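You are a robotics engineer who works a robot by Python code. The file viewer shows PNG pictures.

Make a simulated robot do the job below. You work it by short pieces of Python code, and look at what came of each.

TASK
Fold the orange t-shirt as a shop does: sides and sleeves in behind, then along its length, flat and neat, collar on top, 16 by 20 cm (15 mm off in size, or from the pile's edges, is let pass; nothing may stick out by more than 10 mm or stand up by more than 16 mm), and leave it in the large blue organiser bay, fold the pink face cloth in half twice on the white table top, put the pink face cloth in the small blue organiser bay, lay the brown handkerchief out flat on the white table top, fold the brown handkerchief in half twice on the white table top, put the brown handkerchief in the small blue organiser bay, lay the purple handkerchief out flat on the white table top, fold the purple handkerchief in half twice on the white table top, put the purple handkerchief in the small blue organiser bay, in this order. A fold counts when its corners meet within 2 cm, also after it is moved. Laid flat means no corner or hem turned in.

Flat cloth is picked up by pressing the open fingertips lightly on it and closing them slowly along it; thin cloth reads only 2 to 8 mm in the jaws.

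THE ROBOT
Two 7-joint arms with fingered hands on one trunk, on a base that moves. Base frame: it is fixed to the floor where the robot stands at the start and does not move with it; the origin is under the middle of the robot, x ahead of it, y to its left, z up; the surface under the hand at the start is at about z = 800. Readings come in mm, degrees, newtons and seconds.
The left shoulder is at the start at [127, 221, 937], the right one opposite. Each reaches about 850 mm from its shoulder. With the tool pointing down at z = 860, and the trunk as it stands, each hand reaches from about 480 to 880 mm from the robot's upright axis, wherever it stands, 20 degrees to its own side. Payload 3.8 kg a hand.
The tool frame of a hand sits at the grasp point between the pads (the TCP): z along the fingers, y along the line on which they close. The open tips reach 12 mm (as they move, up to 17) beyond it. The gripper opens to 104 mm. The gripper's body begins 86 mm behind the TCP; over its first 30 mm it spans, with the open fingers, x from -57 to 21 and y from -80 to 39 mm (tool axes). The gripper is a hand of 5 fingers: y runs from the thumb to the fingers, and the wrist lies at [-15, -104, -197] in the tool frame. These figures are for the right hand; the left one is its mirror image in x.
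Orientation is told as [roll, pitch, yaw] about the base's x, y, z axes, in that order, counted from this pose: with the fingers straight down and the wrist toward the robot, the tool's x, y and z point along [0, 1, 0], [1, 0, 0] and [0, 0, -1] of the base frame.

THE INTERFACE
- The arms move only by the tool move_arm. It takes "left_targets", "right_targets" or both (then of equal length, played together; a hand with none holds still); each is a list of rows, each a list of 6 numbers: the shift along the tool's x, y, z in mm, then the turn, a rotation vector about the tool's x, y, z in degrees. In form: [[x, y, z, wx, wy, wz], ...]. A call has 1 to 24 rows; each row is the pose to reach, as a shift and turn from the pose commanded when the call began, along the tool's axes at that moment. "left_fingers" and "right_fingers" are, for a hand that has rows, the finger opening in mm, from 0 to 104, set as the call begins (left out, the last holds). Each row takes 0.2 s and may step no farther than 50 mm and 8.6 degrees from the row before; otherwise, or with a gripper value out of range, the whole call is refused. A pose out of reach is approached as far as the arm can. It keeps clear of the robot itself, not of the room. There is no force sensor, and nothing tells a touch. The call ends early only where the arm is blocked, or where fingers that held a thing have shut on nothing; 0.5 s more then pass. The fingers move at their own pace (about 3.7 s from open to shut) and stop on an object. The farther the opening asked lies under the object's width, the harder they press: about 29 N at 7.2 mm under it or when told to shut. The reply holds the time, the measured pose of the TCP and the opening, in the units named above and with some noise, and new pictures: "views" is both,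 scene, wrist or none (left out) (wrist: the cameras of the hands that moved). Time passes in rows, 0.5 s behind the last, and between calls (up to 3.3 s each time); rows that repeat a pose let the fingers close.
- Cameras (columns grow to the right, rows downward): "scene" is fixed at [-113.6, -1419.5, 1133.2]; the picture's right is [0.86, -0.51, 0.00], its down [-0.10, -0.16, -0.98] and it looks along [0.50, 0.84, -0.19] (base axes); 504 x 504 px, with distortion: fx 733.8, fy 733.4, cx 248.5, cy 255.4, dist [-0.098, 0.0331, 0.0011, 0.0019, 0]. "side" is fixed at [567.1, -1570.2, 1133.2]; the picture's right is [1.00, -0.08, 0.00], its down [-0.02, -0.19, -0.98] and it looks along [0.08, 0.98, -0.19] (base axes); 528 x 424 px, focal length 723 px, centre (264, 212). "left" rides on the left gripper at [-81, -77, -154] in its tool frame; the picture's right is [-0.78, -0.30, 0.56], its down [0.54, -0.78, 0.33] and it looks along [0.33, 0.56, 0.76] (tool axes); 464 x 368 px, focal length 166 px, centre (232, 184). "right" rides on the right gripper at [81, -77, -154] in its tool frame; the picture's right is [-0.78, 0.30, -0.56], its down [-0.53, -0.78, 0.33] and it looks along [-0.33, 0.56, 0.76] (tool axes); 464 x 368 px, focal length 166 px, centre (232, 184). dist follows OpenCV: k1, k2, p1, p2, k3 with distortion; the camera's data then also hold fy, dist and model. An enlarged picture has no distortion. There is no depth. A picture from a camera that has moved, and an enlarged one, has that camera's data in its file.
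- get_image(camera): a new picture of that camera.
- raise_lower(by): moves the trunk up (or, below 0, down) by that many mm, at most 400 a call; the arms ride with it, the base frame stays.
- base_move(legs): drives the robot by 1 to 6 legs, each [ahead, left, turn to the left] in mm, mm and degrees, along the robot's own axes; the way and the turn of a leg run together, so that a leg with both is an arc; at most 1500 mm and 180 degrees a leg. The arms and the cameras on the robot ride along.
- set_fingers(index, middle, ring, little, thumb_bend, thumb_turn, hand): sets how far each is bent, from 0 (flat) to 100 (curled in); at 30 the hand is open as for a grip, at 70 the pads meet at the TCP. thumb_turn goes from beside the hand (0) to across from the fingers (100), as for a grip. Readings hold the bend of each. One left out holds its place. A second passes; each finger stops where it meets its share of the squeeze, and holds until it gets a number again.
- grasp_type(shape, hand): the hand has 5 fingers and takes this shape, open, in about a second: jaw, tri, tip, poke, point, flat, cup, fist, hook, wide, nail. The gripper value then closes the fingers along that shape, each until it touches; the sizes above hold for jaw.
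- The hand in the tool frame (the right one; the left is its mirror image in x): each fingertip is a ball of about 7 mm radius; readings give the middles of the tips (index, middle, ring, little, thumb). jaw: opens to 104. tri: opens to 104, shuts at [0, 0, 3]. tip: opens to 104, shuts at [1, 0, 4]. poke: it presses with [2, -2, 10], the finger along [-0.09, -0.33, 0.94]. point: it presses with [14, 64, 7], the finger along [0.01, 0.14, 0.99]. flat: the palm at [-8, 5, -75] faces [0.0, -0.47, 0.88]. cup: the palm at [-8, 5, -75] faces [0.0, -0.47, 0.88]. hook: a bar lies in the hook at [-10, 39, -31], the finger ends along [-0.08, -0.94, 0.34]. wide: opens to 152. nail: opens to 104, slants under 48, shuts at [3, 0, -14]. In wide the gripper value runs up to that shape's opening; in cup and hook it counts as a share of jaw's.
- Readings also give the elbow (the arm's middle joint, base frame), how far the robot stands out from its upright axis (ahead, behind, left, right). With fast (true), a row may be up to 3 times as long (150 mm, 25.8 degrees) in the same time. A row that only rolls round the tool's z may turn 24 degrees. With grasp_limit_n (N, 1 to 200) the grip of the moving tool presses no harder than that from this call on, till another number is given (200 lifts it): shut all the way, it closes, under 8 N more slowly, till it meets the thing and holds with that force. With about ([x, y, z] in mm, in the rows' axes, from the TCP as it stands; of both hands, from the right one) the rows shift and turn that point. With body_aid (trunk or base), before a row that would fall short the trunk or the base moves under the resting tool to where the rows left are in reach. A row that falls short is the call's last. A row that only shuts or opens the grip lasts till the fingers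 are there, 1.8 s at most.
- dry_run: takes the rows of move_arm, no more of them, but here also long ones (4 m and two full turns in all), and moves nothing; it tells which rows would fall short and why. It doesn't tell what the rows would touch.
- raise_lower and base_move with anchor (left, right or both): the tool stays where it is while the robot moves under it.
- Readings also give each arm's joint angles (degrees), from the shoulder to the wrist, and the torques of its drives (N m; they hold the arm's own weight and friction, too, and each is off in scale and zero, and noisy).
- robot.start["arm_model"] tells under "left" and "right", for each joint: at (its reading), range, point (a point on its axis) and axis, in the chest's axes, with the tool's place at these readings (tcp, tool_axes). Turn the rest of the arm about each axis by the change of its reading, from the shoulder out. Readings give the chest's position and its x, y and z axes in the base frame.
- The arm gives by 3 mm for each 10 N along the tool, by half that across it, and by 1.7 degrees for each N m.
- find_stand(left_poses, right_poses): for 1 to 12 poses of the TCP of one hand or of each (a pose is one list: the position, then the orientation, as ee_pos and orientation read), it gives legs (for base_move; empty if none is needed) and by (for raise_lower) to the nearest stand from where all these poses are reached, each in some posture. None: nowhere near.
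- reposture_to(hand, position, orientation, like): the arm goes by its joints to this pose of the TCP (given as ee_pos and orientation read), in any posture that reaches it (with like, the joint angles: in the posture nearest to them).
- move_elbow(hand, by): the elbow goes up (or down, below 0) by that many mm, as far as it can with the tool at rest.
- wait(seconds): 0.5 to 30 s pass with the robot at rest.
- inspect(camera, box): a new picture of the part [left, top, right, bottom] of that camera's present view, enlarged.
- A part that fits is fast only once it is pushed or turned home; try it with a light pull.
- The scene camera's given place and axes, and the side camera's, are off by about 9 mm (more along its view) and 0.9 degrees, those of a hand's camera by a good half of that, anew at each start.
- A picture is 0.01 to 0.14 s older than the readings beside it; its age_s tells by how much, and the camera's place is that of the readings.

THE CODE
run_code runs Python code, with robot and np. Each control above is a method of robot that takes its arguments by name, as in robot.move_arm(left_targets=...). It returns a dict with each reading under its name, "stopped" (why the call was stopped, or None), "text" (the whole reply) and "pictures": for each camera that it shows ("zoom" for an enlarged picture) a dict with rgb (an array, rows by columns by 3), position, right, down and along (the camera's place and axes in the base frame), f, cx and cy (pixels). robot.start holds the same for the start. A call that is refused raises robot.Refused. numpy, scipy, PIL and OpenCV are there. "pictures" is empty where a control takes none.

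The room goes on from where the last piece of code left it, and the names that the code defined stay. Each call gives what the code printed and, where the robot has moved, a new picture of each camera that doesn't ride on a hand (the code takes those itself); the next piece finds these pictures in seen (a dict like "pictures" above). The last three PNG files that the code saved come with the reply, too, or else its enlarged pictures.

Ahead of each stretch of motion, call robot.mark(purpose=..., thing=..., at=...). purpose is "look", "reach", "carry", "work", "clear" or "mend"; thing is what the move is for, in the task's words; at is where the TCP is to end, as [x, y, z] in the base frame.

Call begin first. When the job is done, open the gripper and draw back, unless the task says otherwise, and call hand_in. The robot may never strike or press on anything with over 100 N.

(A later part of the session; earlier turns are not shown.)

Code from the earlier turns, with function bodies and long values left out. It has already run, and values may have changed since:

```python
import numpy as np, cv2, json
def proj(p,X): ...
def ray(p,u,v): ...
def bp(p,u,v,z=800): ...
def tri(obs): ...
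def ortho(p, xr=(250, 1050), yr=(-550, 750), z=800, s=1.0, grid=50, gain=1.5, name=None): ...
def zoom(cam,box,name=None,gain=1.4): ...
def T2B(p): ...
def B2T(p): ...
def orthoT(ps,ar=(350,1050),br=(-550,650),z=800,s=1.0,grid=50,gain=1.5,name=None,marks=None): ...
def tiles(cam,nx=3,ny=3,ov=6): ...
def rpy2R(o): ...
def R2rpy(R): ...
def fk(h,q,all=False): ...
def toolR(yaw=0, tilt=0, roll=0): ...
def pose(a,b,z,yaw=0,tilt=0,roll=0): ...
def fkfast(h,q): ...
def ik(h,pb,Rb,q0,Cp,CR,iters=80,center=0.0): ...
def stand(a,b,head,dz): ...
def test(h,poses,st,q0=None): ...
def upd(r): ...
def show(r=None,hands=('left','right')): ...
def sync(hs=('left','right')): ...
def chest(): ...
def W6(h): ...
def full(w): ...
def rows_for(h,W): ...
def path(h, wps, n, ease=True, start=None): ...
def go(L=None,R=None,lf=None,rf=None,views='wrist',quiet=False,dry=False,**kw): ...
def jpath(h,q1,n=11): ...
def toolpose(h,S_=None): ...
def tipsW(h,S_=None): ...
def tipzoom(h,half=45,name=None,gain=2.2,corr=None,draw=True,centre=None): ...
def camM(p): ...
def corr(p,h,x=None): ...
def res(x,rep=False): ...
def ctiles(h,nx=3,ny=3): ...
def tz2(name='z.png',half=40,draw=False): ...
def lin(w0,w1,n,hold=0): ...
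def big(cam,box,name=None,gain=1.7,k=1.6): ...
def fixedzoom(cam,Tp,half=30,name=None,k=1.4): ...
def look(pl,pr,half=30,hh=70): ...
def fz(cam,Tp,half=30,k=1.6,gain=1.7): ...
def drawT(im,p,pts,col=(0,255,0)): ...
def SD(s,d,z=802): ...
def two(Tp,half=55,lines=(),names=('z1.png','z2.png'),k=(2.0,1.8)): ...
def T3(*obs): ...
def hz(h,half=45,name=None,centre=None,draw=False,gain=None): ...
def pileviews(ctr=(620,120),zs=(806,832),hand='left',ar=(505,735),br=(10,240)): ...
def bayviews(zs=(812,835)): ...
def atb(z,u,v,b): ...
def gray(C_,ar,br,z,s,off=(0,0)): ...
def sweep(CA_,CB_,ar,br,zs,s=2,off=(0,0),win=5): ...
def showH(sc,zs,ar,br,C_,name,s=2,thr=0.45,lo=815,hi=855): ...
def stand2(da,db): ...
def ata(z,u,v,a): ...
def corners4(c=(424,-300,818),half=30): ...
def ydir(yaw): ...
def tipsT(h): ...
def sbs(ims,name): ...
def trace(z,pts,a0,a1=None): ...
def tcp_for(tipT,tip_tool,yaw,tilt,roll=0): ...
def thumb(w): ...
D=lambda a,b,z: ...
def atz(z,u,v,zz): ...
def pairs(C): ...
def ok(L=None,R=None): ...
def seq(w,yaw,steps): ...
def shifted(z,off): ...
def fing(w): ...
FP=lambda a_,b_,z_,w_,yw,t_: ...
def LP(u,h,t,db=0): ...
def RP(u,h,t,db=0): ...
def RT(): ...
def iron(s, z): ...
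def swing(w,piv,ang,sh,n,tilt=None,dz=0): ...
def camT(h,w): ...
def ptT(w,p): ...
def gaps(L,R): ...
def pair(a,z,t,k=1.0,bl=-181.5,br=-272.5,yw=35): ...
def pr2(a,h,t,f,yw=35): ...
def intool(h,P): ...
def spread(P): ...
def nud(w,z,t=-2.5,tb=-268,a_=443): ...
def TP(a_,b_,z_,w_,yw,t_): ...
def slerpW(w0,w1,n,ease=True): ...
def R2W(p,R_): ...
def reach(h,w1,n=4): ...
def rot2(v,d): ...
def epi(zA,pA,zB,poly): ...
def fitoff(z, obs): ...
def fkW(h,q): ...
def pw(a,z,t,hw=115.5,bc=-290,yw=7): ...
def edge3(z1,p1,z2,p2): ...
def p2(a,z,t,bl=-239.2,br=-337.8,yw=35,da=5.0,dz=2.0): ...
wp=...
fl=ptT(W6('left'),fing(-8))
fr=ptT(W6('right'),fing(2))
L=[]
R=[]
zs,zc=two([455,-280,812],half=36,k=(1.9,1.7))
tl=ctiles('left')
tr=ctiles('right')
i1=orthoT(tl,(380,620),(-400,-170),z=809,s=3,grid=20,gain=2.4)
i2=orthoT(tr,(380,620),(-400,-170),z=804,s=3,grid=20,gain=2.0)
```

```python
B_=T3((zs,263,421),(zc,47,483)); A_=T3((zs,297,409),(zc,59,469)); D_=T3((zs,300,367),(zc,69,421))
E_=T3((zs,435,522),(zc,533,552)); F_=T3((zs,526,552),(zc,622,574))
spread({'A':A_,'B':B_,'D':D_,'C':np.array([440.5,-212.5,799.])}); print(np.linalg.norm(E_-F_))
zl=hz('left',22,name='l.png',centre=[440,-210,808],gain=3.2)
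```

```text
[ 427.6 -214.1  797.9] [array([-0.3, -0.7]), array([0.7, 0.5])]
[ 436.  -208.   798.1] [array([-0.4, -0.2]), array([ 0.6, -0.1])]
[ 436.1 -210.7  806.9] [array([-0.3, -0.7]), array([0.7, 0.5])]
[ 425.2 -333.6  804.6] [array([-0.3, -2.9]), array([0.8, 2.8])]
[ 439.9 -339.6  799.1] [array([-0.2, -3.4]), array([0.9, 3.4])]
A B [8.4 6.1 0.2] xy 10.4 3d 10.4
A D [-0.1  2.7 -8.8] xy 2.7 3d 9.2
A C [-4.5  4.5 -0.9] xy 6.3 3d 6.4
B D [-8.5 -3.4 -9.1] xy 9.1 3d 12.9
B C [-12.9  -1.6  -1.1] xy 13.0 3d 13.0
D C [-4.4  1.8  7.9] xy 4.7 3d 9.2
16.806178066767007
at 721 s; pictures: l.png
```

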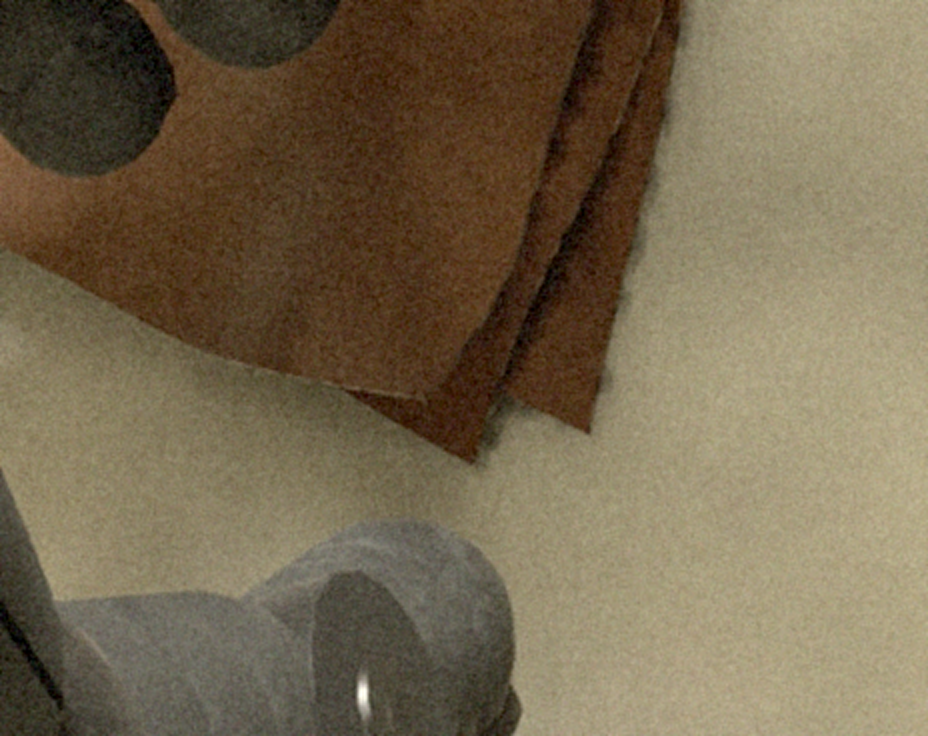

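```python
robot.mark(purpose="reach",thing="brown handkerchief",at=T2B([425,-260,815]).tolist())
gl=FP(468,-254,838,84,8,28)
L=path('left',[[440,-208,850,-39,5,0],[420,-215,868,-20,14,0],[412,-250,850,4,25,0],gl],18)
R=path('right',[[434,-345,852,39,5,0],[410,-430,900,22,12,0],[390,-520,930,8,18,0]],18)
print(gl,ok(L,R),gaps(L,R))
print(np.round([np.r_[ptT(x,thumb(min(84,34+5.6*i))),ptT(x,fing(min(84,34+5.6*i)))] for i,x in enumerate(L)]))
```

```text
[ 422.68495527 -260.36861421  818.1990537     8.           28.
    0.        ] (False, 'right hand would fall short: row 18 (row 18: joint 4 at its end (1 is at the shoulder); short by 5.0 mm and 1.0 degrees; the last pose is in reach with the trun') [69, 75, 81, 90, 101, 115, 124, 124, 123, 120, 118, 119, 123, 129, 138, 149, 160, 170]
[[ 425. -194.  831.  462. -227.  834.]
 [ 421. -191.  840.  463. -226.  844.]
 [ 416. -189.  846.  463. -227.  850.]
 [ 410. -189.  849.  463. -228.  856.]
 [ 402. -190.  853.  462. -229.  862.]
 [ 394. -193.  855.  461. -229.  868.]
 [ 386. -197.  855.  460. -230.  872.]
 [ 380. -201.  854.  461. -230.  875.]
 [ 375. -208.  851.  462. -231.  877.]
 [ 370. -218.  846.  463. -234.  877.]
 [ 369. -228.  842.  462. -237.  876.]
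 [ 368. -238.  836.  460. -241.  873.]
 [ 368. -247.  831.  459. -244.  870.]
 [ 368. -253.  826.  459. -247.  867.]
 [ 371. -258.  818.  460. -249.  861.]
 [ 374. -261.  809.  462. -251.  853.]
 [ 378. -264.  799.  465. -253.  845.]
 [ 381. -266.  792.  468. -254.  838.]]
at 721 s; pictures: scene, side
```

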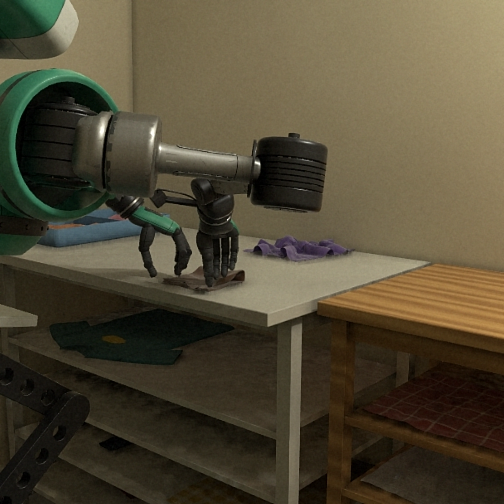

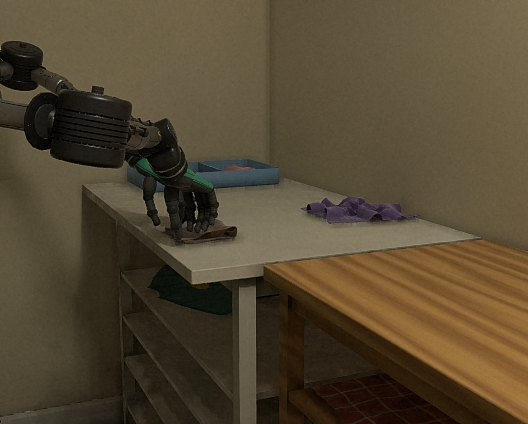

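```python
R=path('right',[[436,-345,852,39,5,0],[435,-420,900,24,12,0],[440,-490,925,10,16,0]],18)
print(ok(L,R),gaps(L,R))
for yw in (8,0,-6):
    seq=[FP(468,-254,838,84,yw,28),FP(468,-254,813,84,yw,28),FP(400,-254,813,84,yw,28),FP(403,-254,816,50,yw,42),TP(388,-256,780,30,yw,52),TP(388,-256,803,0,yw,38),[400,-256,960,yw,28,0]]
    print(yw,ok(seq,None))
```

```text
(True, 'every row is in reach\nleft fingertips at the last pose, as now bent (base frame): [[508.0, -104.0, 826.0], [500.0, -89.0, 826.0], [492.0, -75.0, 829.0], [481.0,') [69, 74, 80, 87, 96, 109, 121, 121, 119, 115, 111, 110, 113, 117, 125, 135, 144, 152]
8 (True, 'every row is in reach\nleft fingertips at the last pose, as now bent (base frame): [[485.0, -108.0, 968.0], [477.0, -93.0, 968.0], [469.0, -79.0, 971.0], [458.0,')
0 (True, 'every row is in reach\nleft fingertips at the last pose, as now bent (base frame): [[485.0, -111.0, 968.0], [479.0, -95.0, 968.0], [474.0, -80.0, 971.0], [464.0,')
-6 (True, 'every row is in reach\nleft fingertips at the last pose, as now bent (base frame): [[485.0, -113.0, 968.0], [481.0, -97.0, 968.0], [477.0, -81.0, 971.0], [469.0,')
at 721 s; pictures: scene, side
```

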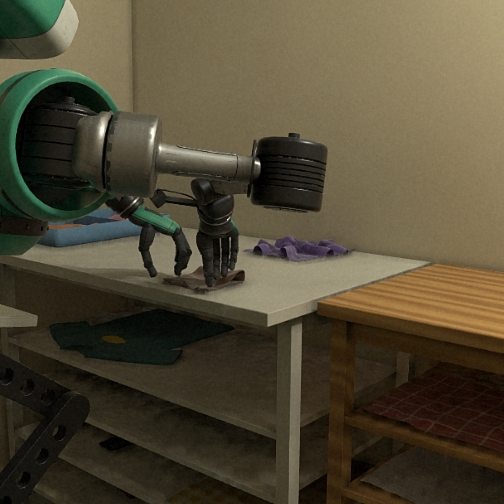

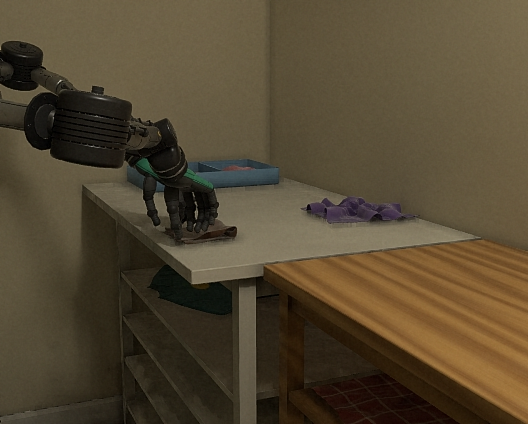

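```python
r=go(L,R,lf=84)
zs,zc=two([470,-275,812],half=50,k=(1.9,1.7))
tl=ctiles('left')
i1=orthoT(tl,(370,620),(-400,-170),z=807,s=3.5,grid=20,gain=2.4,name='o.png')
print(np.round(tipsT('left'),1))
```

```text
t 725.4 base [19.5, -305.4, 19.4] chest [46.2, -294.4, 1105.8] 11.4
left T [ 422.4 -261.1  818.2] rpyT [  0.3 -28.1   7.8] w 84.5 q [98, 25, -116, 121, 12, -96, 116] elb [ 259.   30. 1071.]
right T [ 439.2 -489.9  925.4] rpyT [ -0.2 -15.9  10.1] w 34.1 q [92, 76, -83, 133, 43, -57, 60] elb [  86. -790. 1087.]
    left meas-cmd [-0.3 -0.7  0. ] tips [[-6.0, 48.8, 3.9], [11.4, 48.6, 4.5], [26.6, 49.0, 0.1], [-0.1, -49.6, 2.5]] tq [8.61, 0.25, 8.36, 0.75, -1.44, -0.31, 0.03]
    right meas-cmd [-0.8  0.1  0.4] tips [[6.1, 24.0, 4.0], [-10.9, 24.5, 4.3], [-27.0, 24.8, 0.2], [0.8, -24.7, 3.2]] tq [8.22, 2.3, 10.28, 0.27, -0.71, 0.65, 0.0]
[[ 467.7 -260.9  837.7]
 [ 465.4 -243.6  837.2]
 [ 461.6 -228.8  841.3]
 [ 452.3 -213.5  856. ]
 [ 380.3 -266.9  792.6]]
at 725 s; pictures: scene, side, z1.png, z2.png, o.png
```

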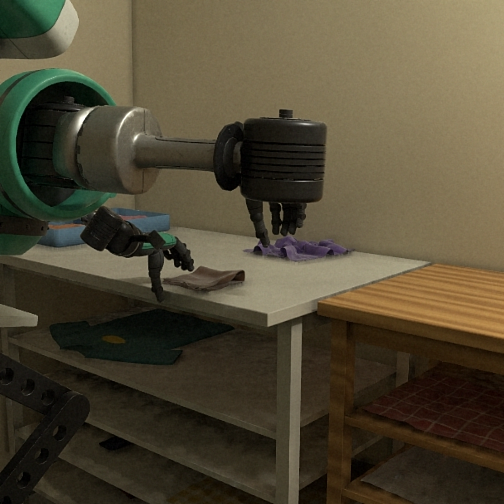

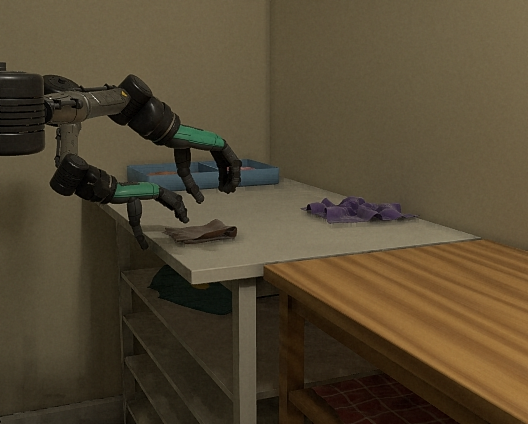

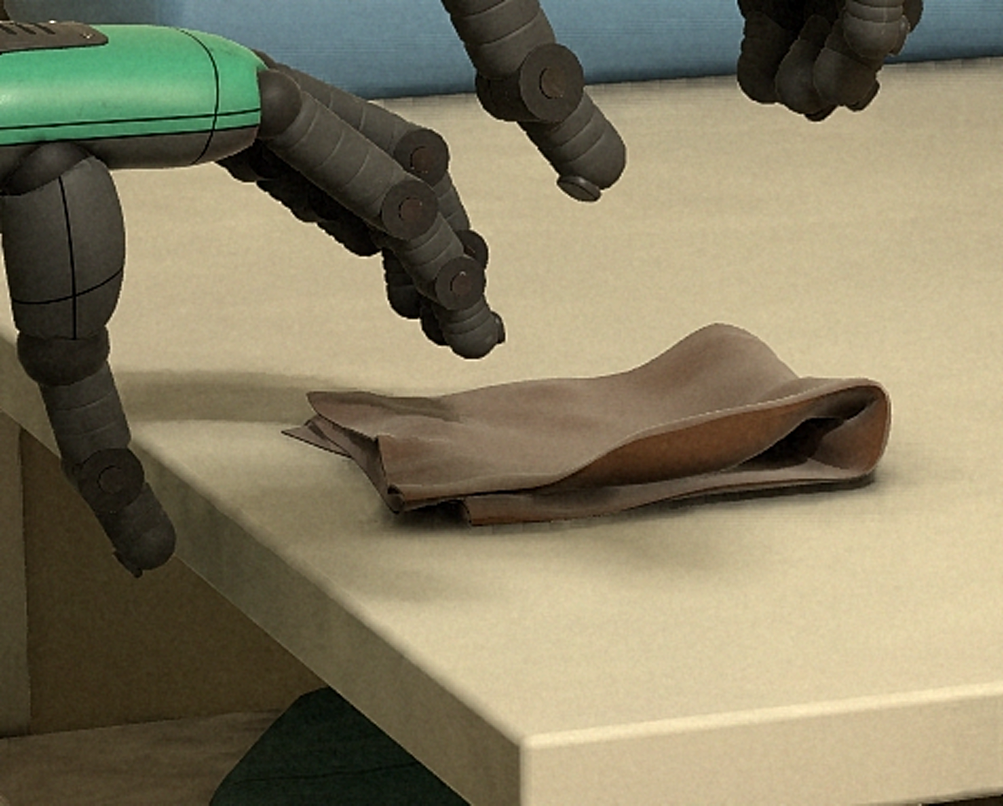

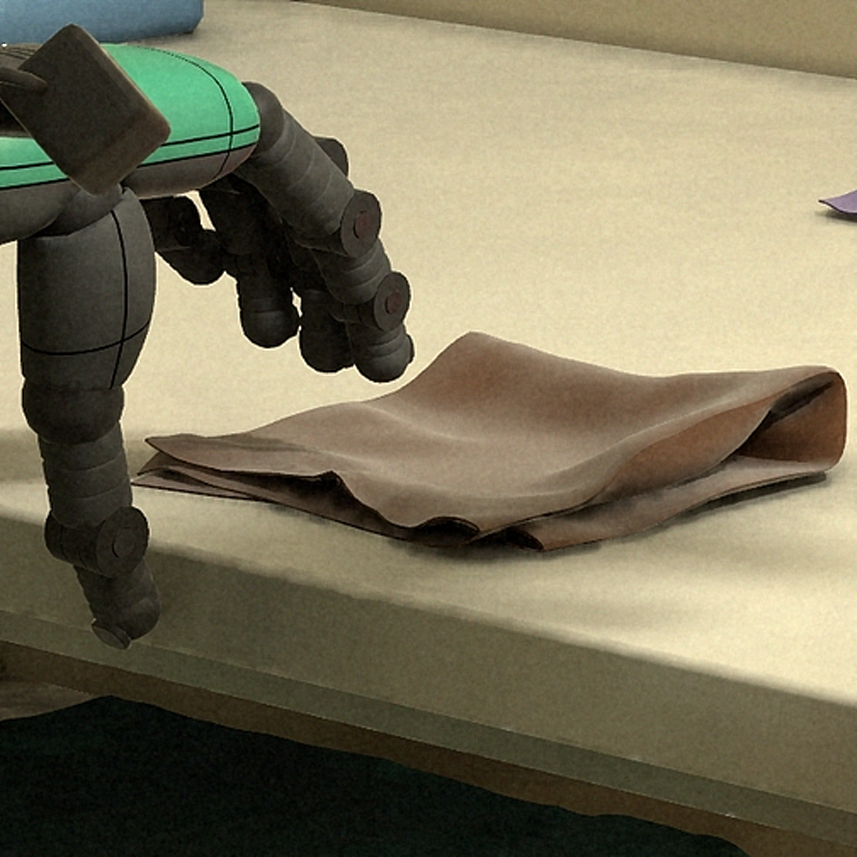

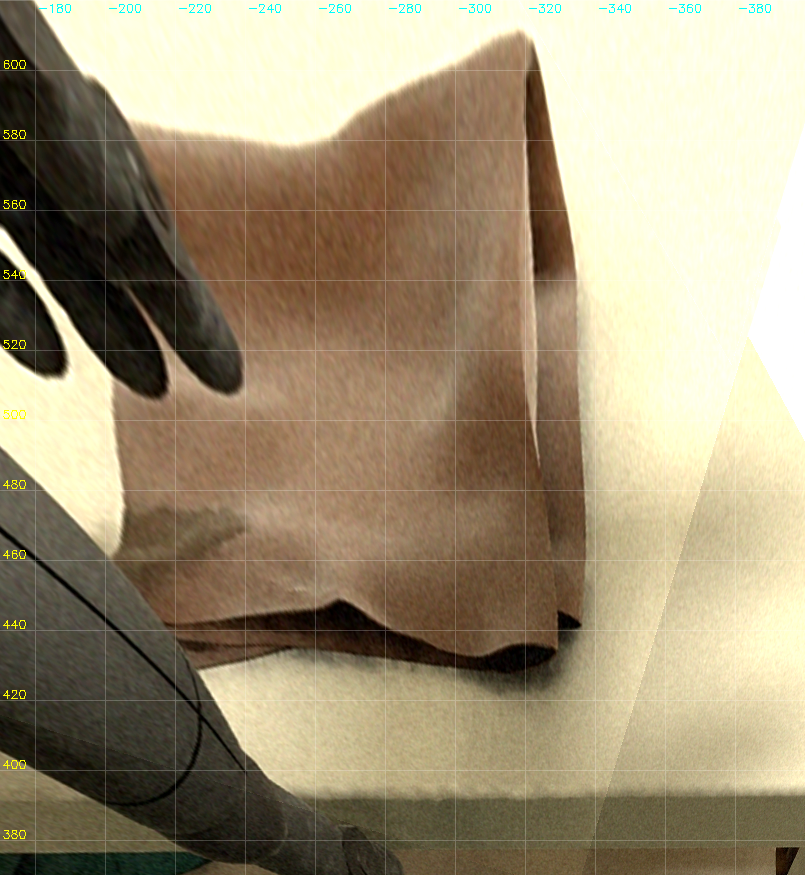

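```python
p=T3((zs,470,330),(zc,383,353)); offL=tipsT('left')[0]-p; print(offL)
p=T3((zs,146,540),(zc,130,612)); print(tipsT('left')[4]-p)
```

```text
[ 464.5 -263.8  831.4] [array([-0.2, -0.4]), array([0.5, 0.2])]
[3.17651803 2.91714222 6.33841099]
[ 376.7 -269.5  785.6] [array([-0.3,  1.3]), array([ 0.4, -1.6])]
[3.59603101 2.57623782 6.99939828]
at 725 s; pictures: none, as the robot has not moved
```

```python
robot.mark(purpose="reach",thing="brown handkerchief",at=T2B([357,-260,794]).tolist())
L=[FP(a_,-255,z_,84,8,28) for a_,z_ in [(466,828),(464.5,819),(464.5,814.2),(464.5,813.8)]]+[FP(464.5-62*t,-255,813.8,84,8,28) for t in (0.06,0.17,0.31,0.46,0.61,0.76,0.88,0.96,1)]
r=go(L,None)
zs,zc=two([410,-275,805],half=42,k=(1.9,1.7))
zl=hz('left',50,name='l.png',centre=[400,-265,806])
print(np.round(tipsT('left'),1))
```

```text
t 728.5 base [19.5, -305.4, 19.4] chest [46.2, -294.2, 1105.5] 11.4
left T [ 356.5 -261.3  794.1] rpyT [  0.4 -28.1   7.7] w 84.6 q [94, 23, -120, 128, 8, -106, 122] elb [ 259.   19. 1045.]
    left meas-cmd [-0.6  0.1  0.1] tips [[-6.4, 48.8, 4.2], [10.6, 49.5, 4.4], [26.6, 49.0, 0.1], [-0.1, -49.6, 2.5]] tq [7.77, -0.57, 7.22, 1.4, -1.28, -0.37, 0.06]
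[[ 402.  -261.6  813.3]
 [ 400.4 -244.7  813.6]
 [ 395.8 -229.2  817.3]
 [ 386.5 -213.9  831.9]
 [ 314.4 -267.1  768.5]]
at 728 s; pictures: scene, side, z1.png, z2.png, l.png
```

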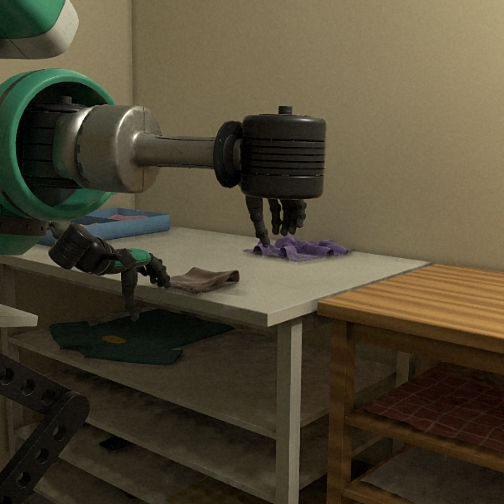

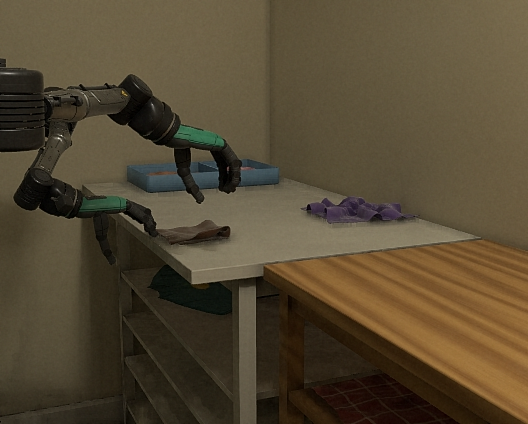

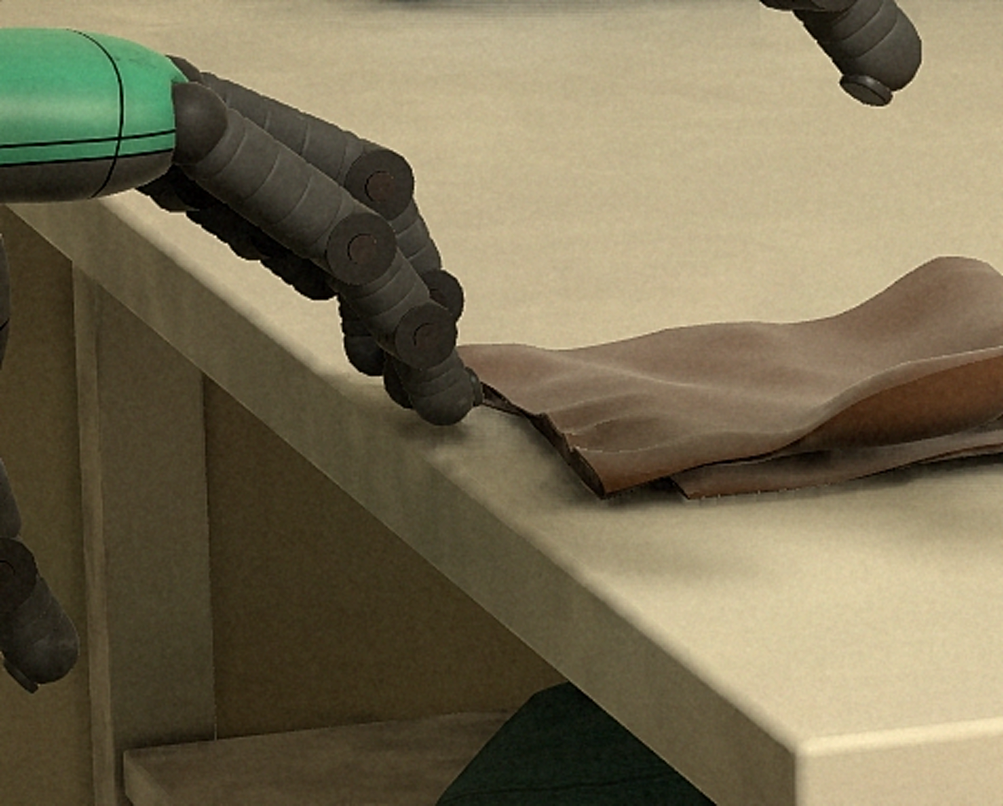

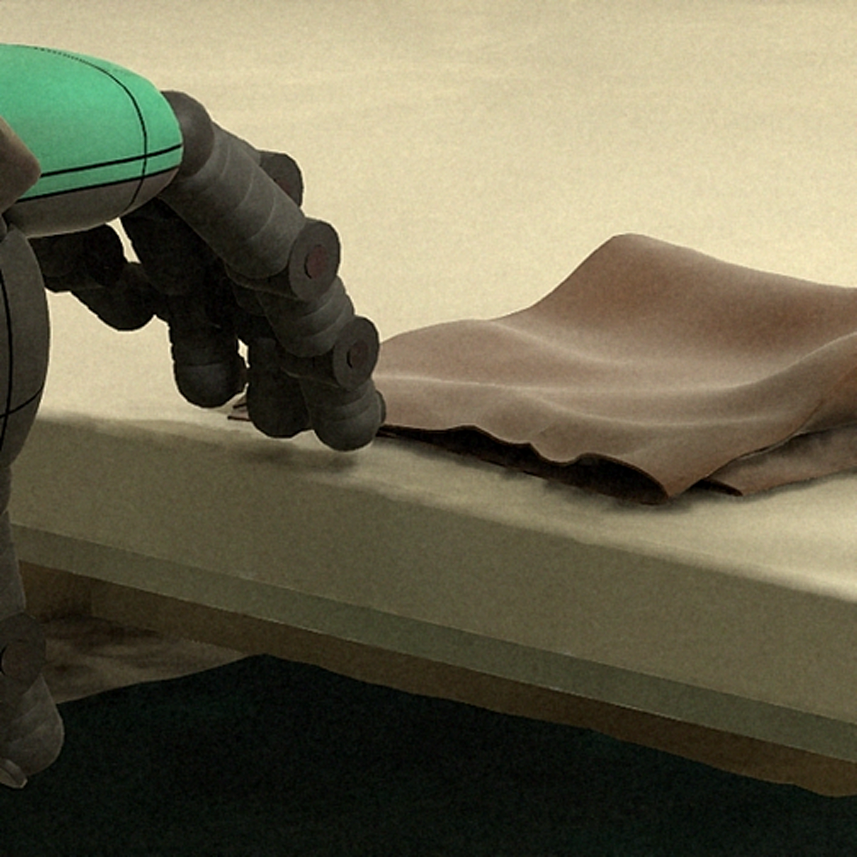

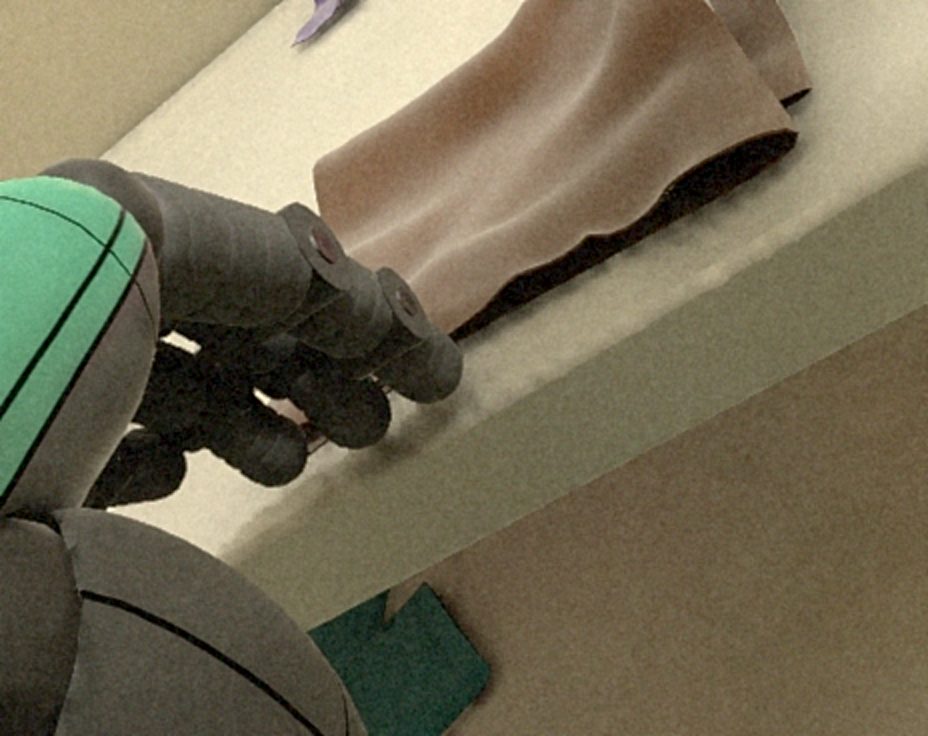

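```python
robot.mark(purpose="mend",thing="brown handkerchief",at=T2B([402,-262,812]).tolist())
L=[FP(a_,-256,z_,84,8,28) for a_,z_ in [(403,821),(410,829),(425,833),(440,832),(447,830)]]
r=go(L,None)
zs,zc=two([425,-275,805],half=36,k=(1.9,1.7))
tl=ctiles('left')
i1=orthoT(tl,(370,620),(-400,-170),z=807,s=3.5,grid=20,gain=2.4,name='o.png')
```

```text
t 729.8 base [19.5, -305.4, 19.4] chest [46.4, -294.2, 1105.7] 11.4
left T [ 401.9 -263.   810.3] rpyT [  0.3 -28.1   7.7] w 84.6 q [97, 24, -117, 124, 11, -99, 118] elb [ 259.   27. 1062.]
    left meas-cmd [ 0.2 -0.6  0.1] tips [[-6.4, 48.8, 4.2], [10.6, 49.5, 4.4], [26.6, 49.0, 0.1], [-0.1, -49.6, 2.5]] tq [8.1, 0.19, 7.79, 0.98, -1.55, -0.33, 0.06]
at 730 s; pictures: scene, side, z1.png, z2.png, o.png
```

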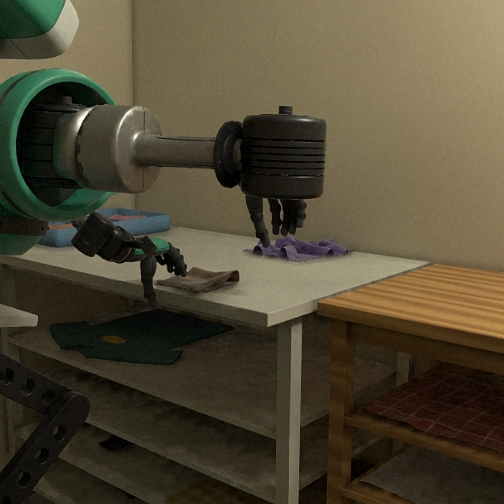

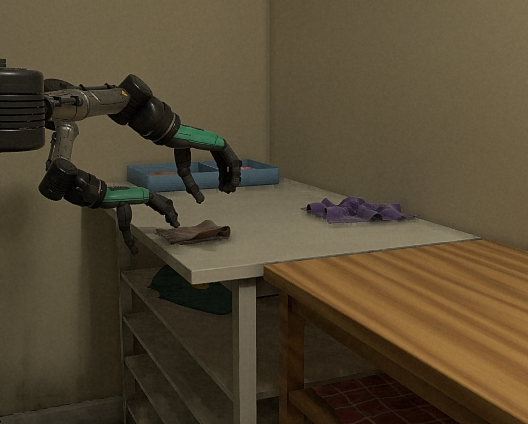

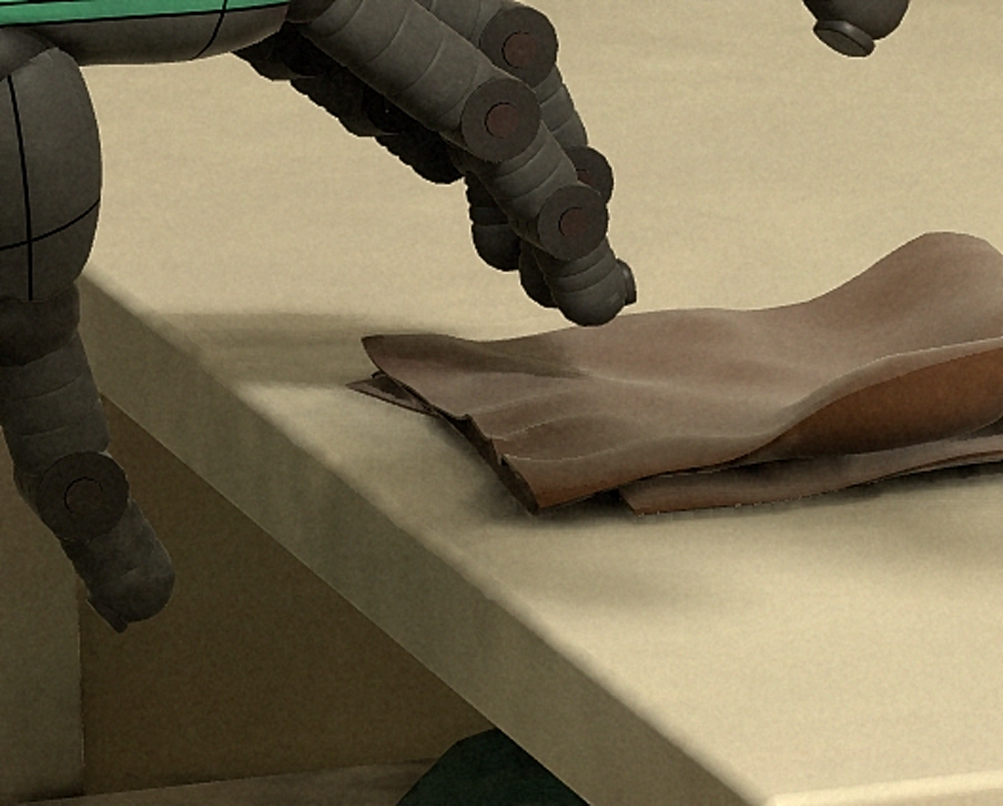

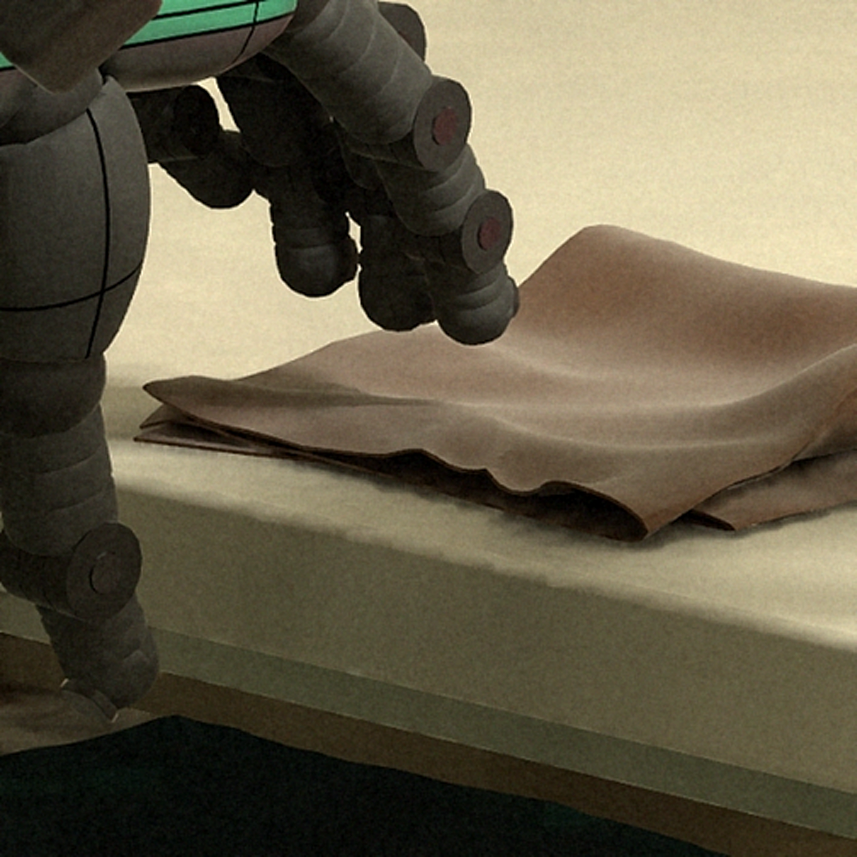

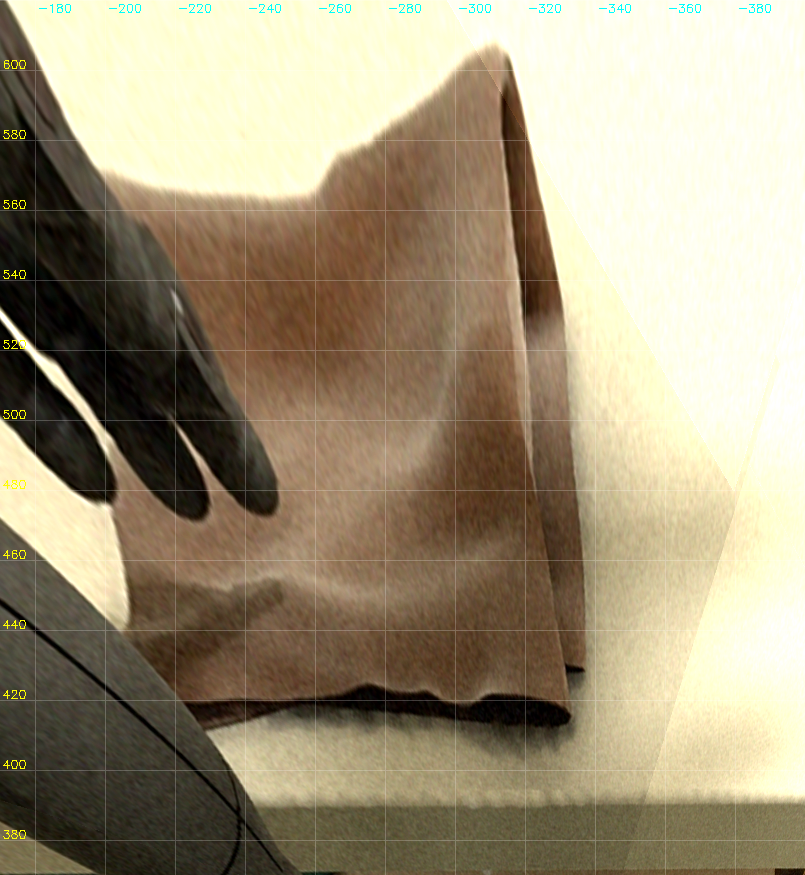

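```python
L=[FP(a_,-256,z_,84,8,28) for a_,z_ in [(447.5,821),(447.5,813),(447.5,811.2)]]+[FP(447.5-45*t,-256,811.2,84,8,28) for t in (0.08,0.22,0.40,0.58,0.76,0.90,1)]
r=go(L,None)
zs,zc=two([400,-275,803],half=36,k=(1.9,1.7))
zl=hz('left',50,name='l.png',centre=[400,-265,806])
print(np.round(tipsT('left'),1))
```

```text
t 732.3 base [19.5, -305.4, 19.4] chest [46.3, -294.4, 1104.8] 11.5
left T [ 356.6 -262.8  792.6] rpyT [  0.3 -28.3   7.7] w 85.0 q [93, 23, -119, 128, 7, -106, 121] elb [ 259.   19. 1041.]
    left meas-cmd [-0.6 -0.4  1.2] tips [[-6.4, 48.8, 4.2], [11.1, 49.2, 3.8], [26.6, 49.0, 0.1], [-0.1, -49.6, 2.5]] tq [6.98, -0.58, 6.89, 1.69, -0.54, -0.29, -0.02]
[[ 402.  -263.1  812. ]
 [ 399.8 -245.7  812.6]
 [ 395.7 -230.7  815.9]
 [ 386.4 -215.4  830.5]
 [ 314.5 -268.6  766.9]]
at 732 s; pictures: scene, side, z1.png, z2.png, l.png
```

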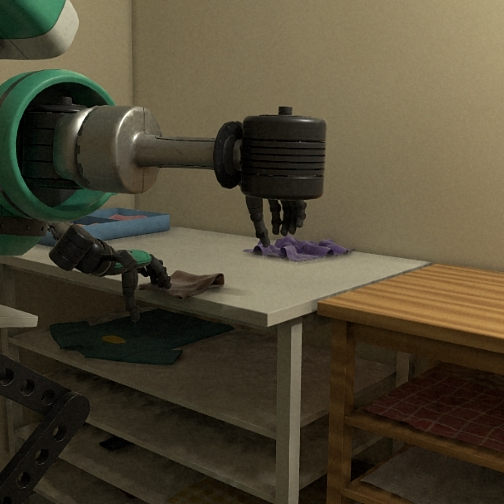

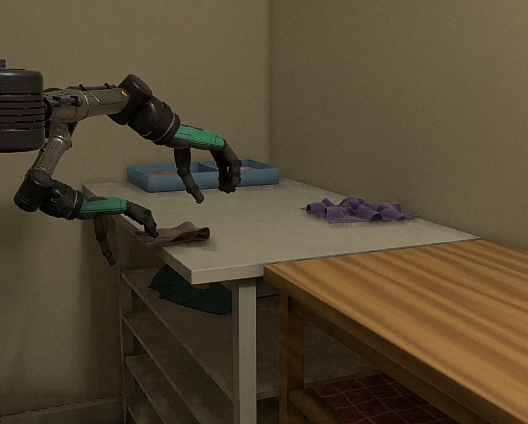

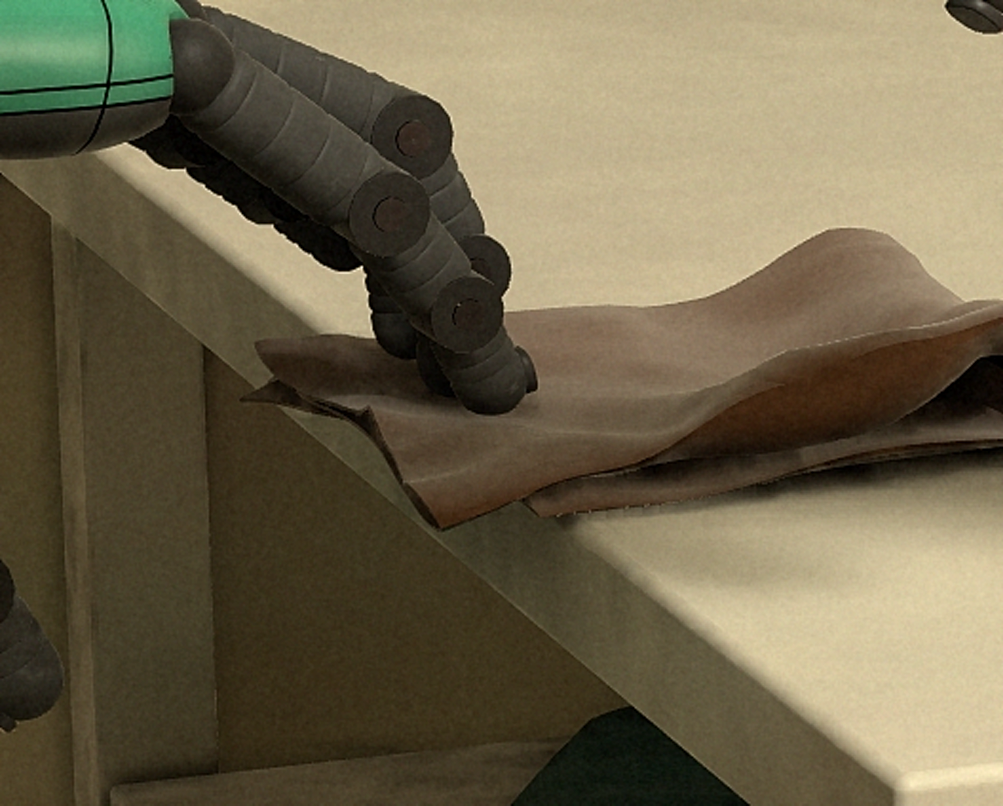

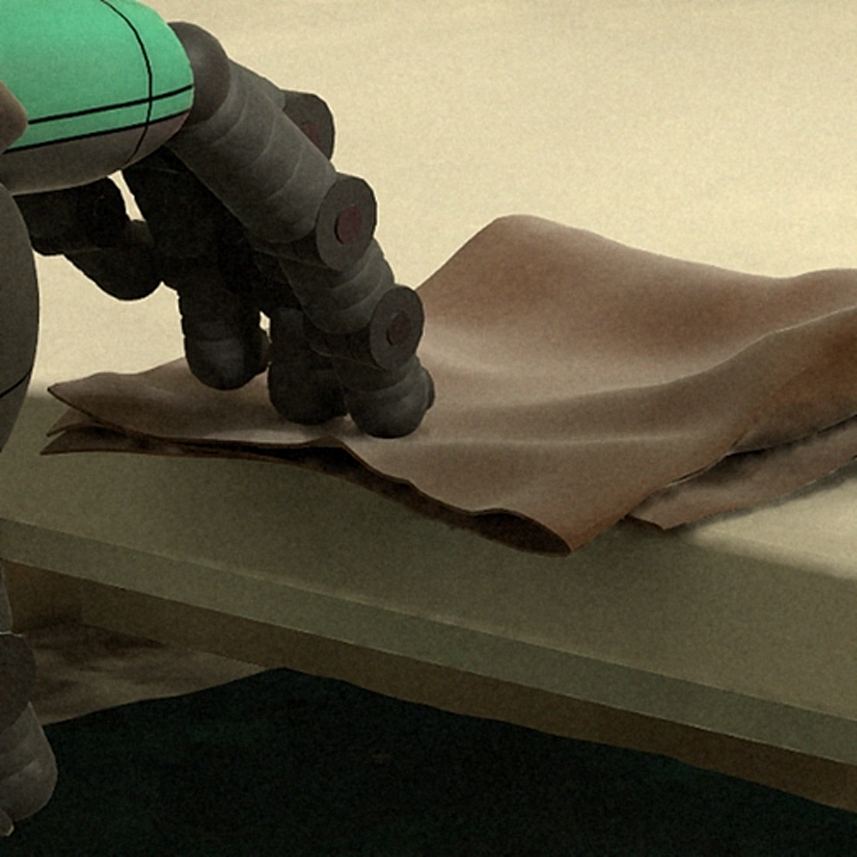

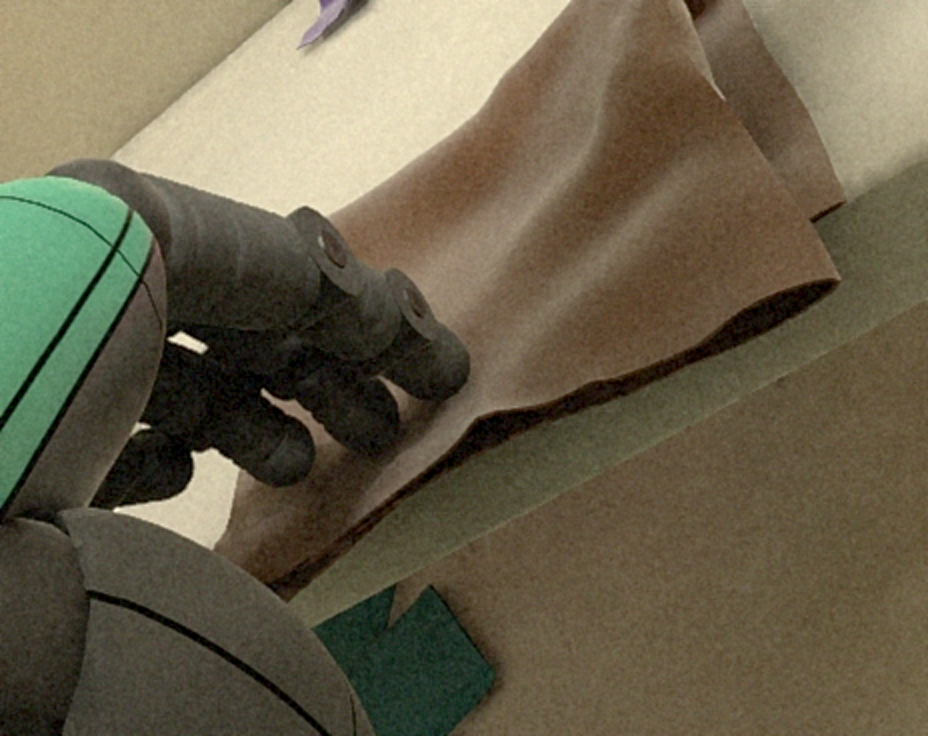

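```python
robot.mark(purpose="reach",thing="brown handkerchief",at=T2B([394,-257,811]).tolist())
L=[]
for i in range(1,13):
    w_=max(22,84-5.6*i); t_=28+15*min(1,i/10)
    L.append(FP(402,-256,814.2,w_,8,t_))
print(ok(L,None))
r=go(L,None,lf=22)
zs,zc=two([395,-265,800],half=26,k=(1.9,1.7))
zl=hz('left',45,name='l.png',centre=[392,-262,804])
print(np.round(tipsT('left'),1))
```

```text
(True, 'every row is in reach\nleft fingertips at the last pose, as now bent (base frame): [[486.0, -107.0, 835.0], [478.0, -92.0, 835.0], [468.0, -79.0, 838.0], [452.0,')
t 735.2 base [19.5, -305.4, 19.4] chest [46.3, -294.4, 1105.1] 11.4
left T [ 385.9 -259.1  804.6] rpyT [ -0.3 -42.9   7.9] w 20.5 q [94, 18, -127, 122, -5, -112, 125] elb [ 265.   -1. 1042.]
    left meas-cmd [ 0.1 -0.9  0.2] tips [[-5.8, 15.6, 2.9], [11.2, 18.0, 4.2], [27.1, 14.1, -0.7], [0.5, -10.9, 0.9]] tq [7.93, -0.17, 7.02, 1.26, -1.26, -0.47, 0.01]
[[ 399.9 -263.1  813.1]
 [ 400.2 -245.9  813.7]
 [ 392.  -230.9  814.6]
 [ 384.  -215.   824.3]
 [ 378.5 -259.7  796.5]]
at 735 s; pictures: scene, side, z1.png, z2.png, l.png
```

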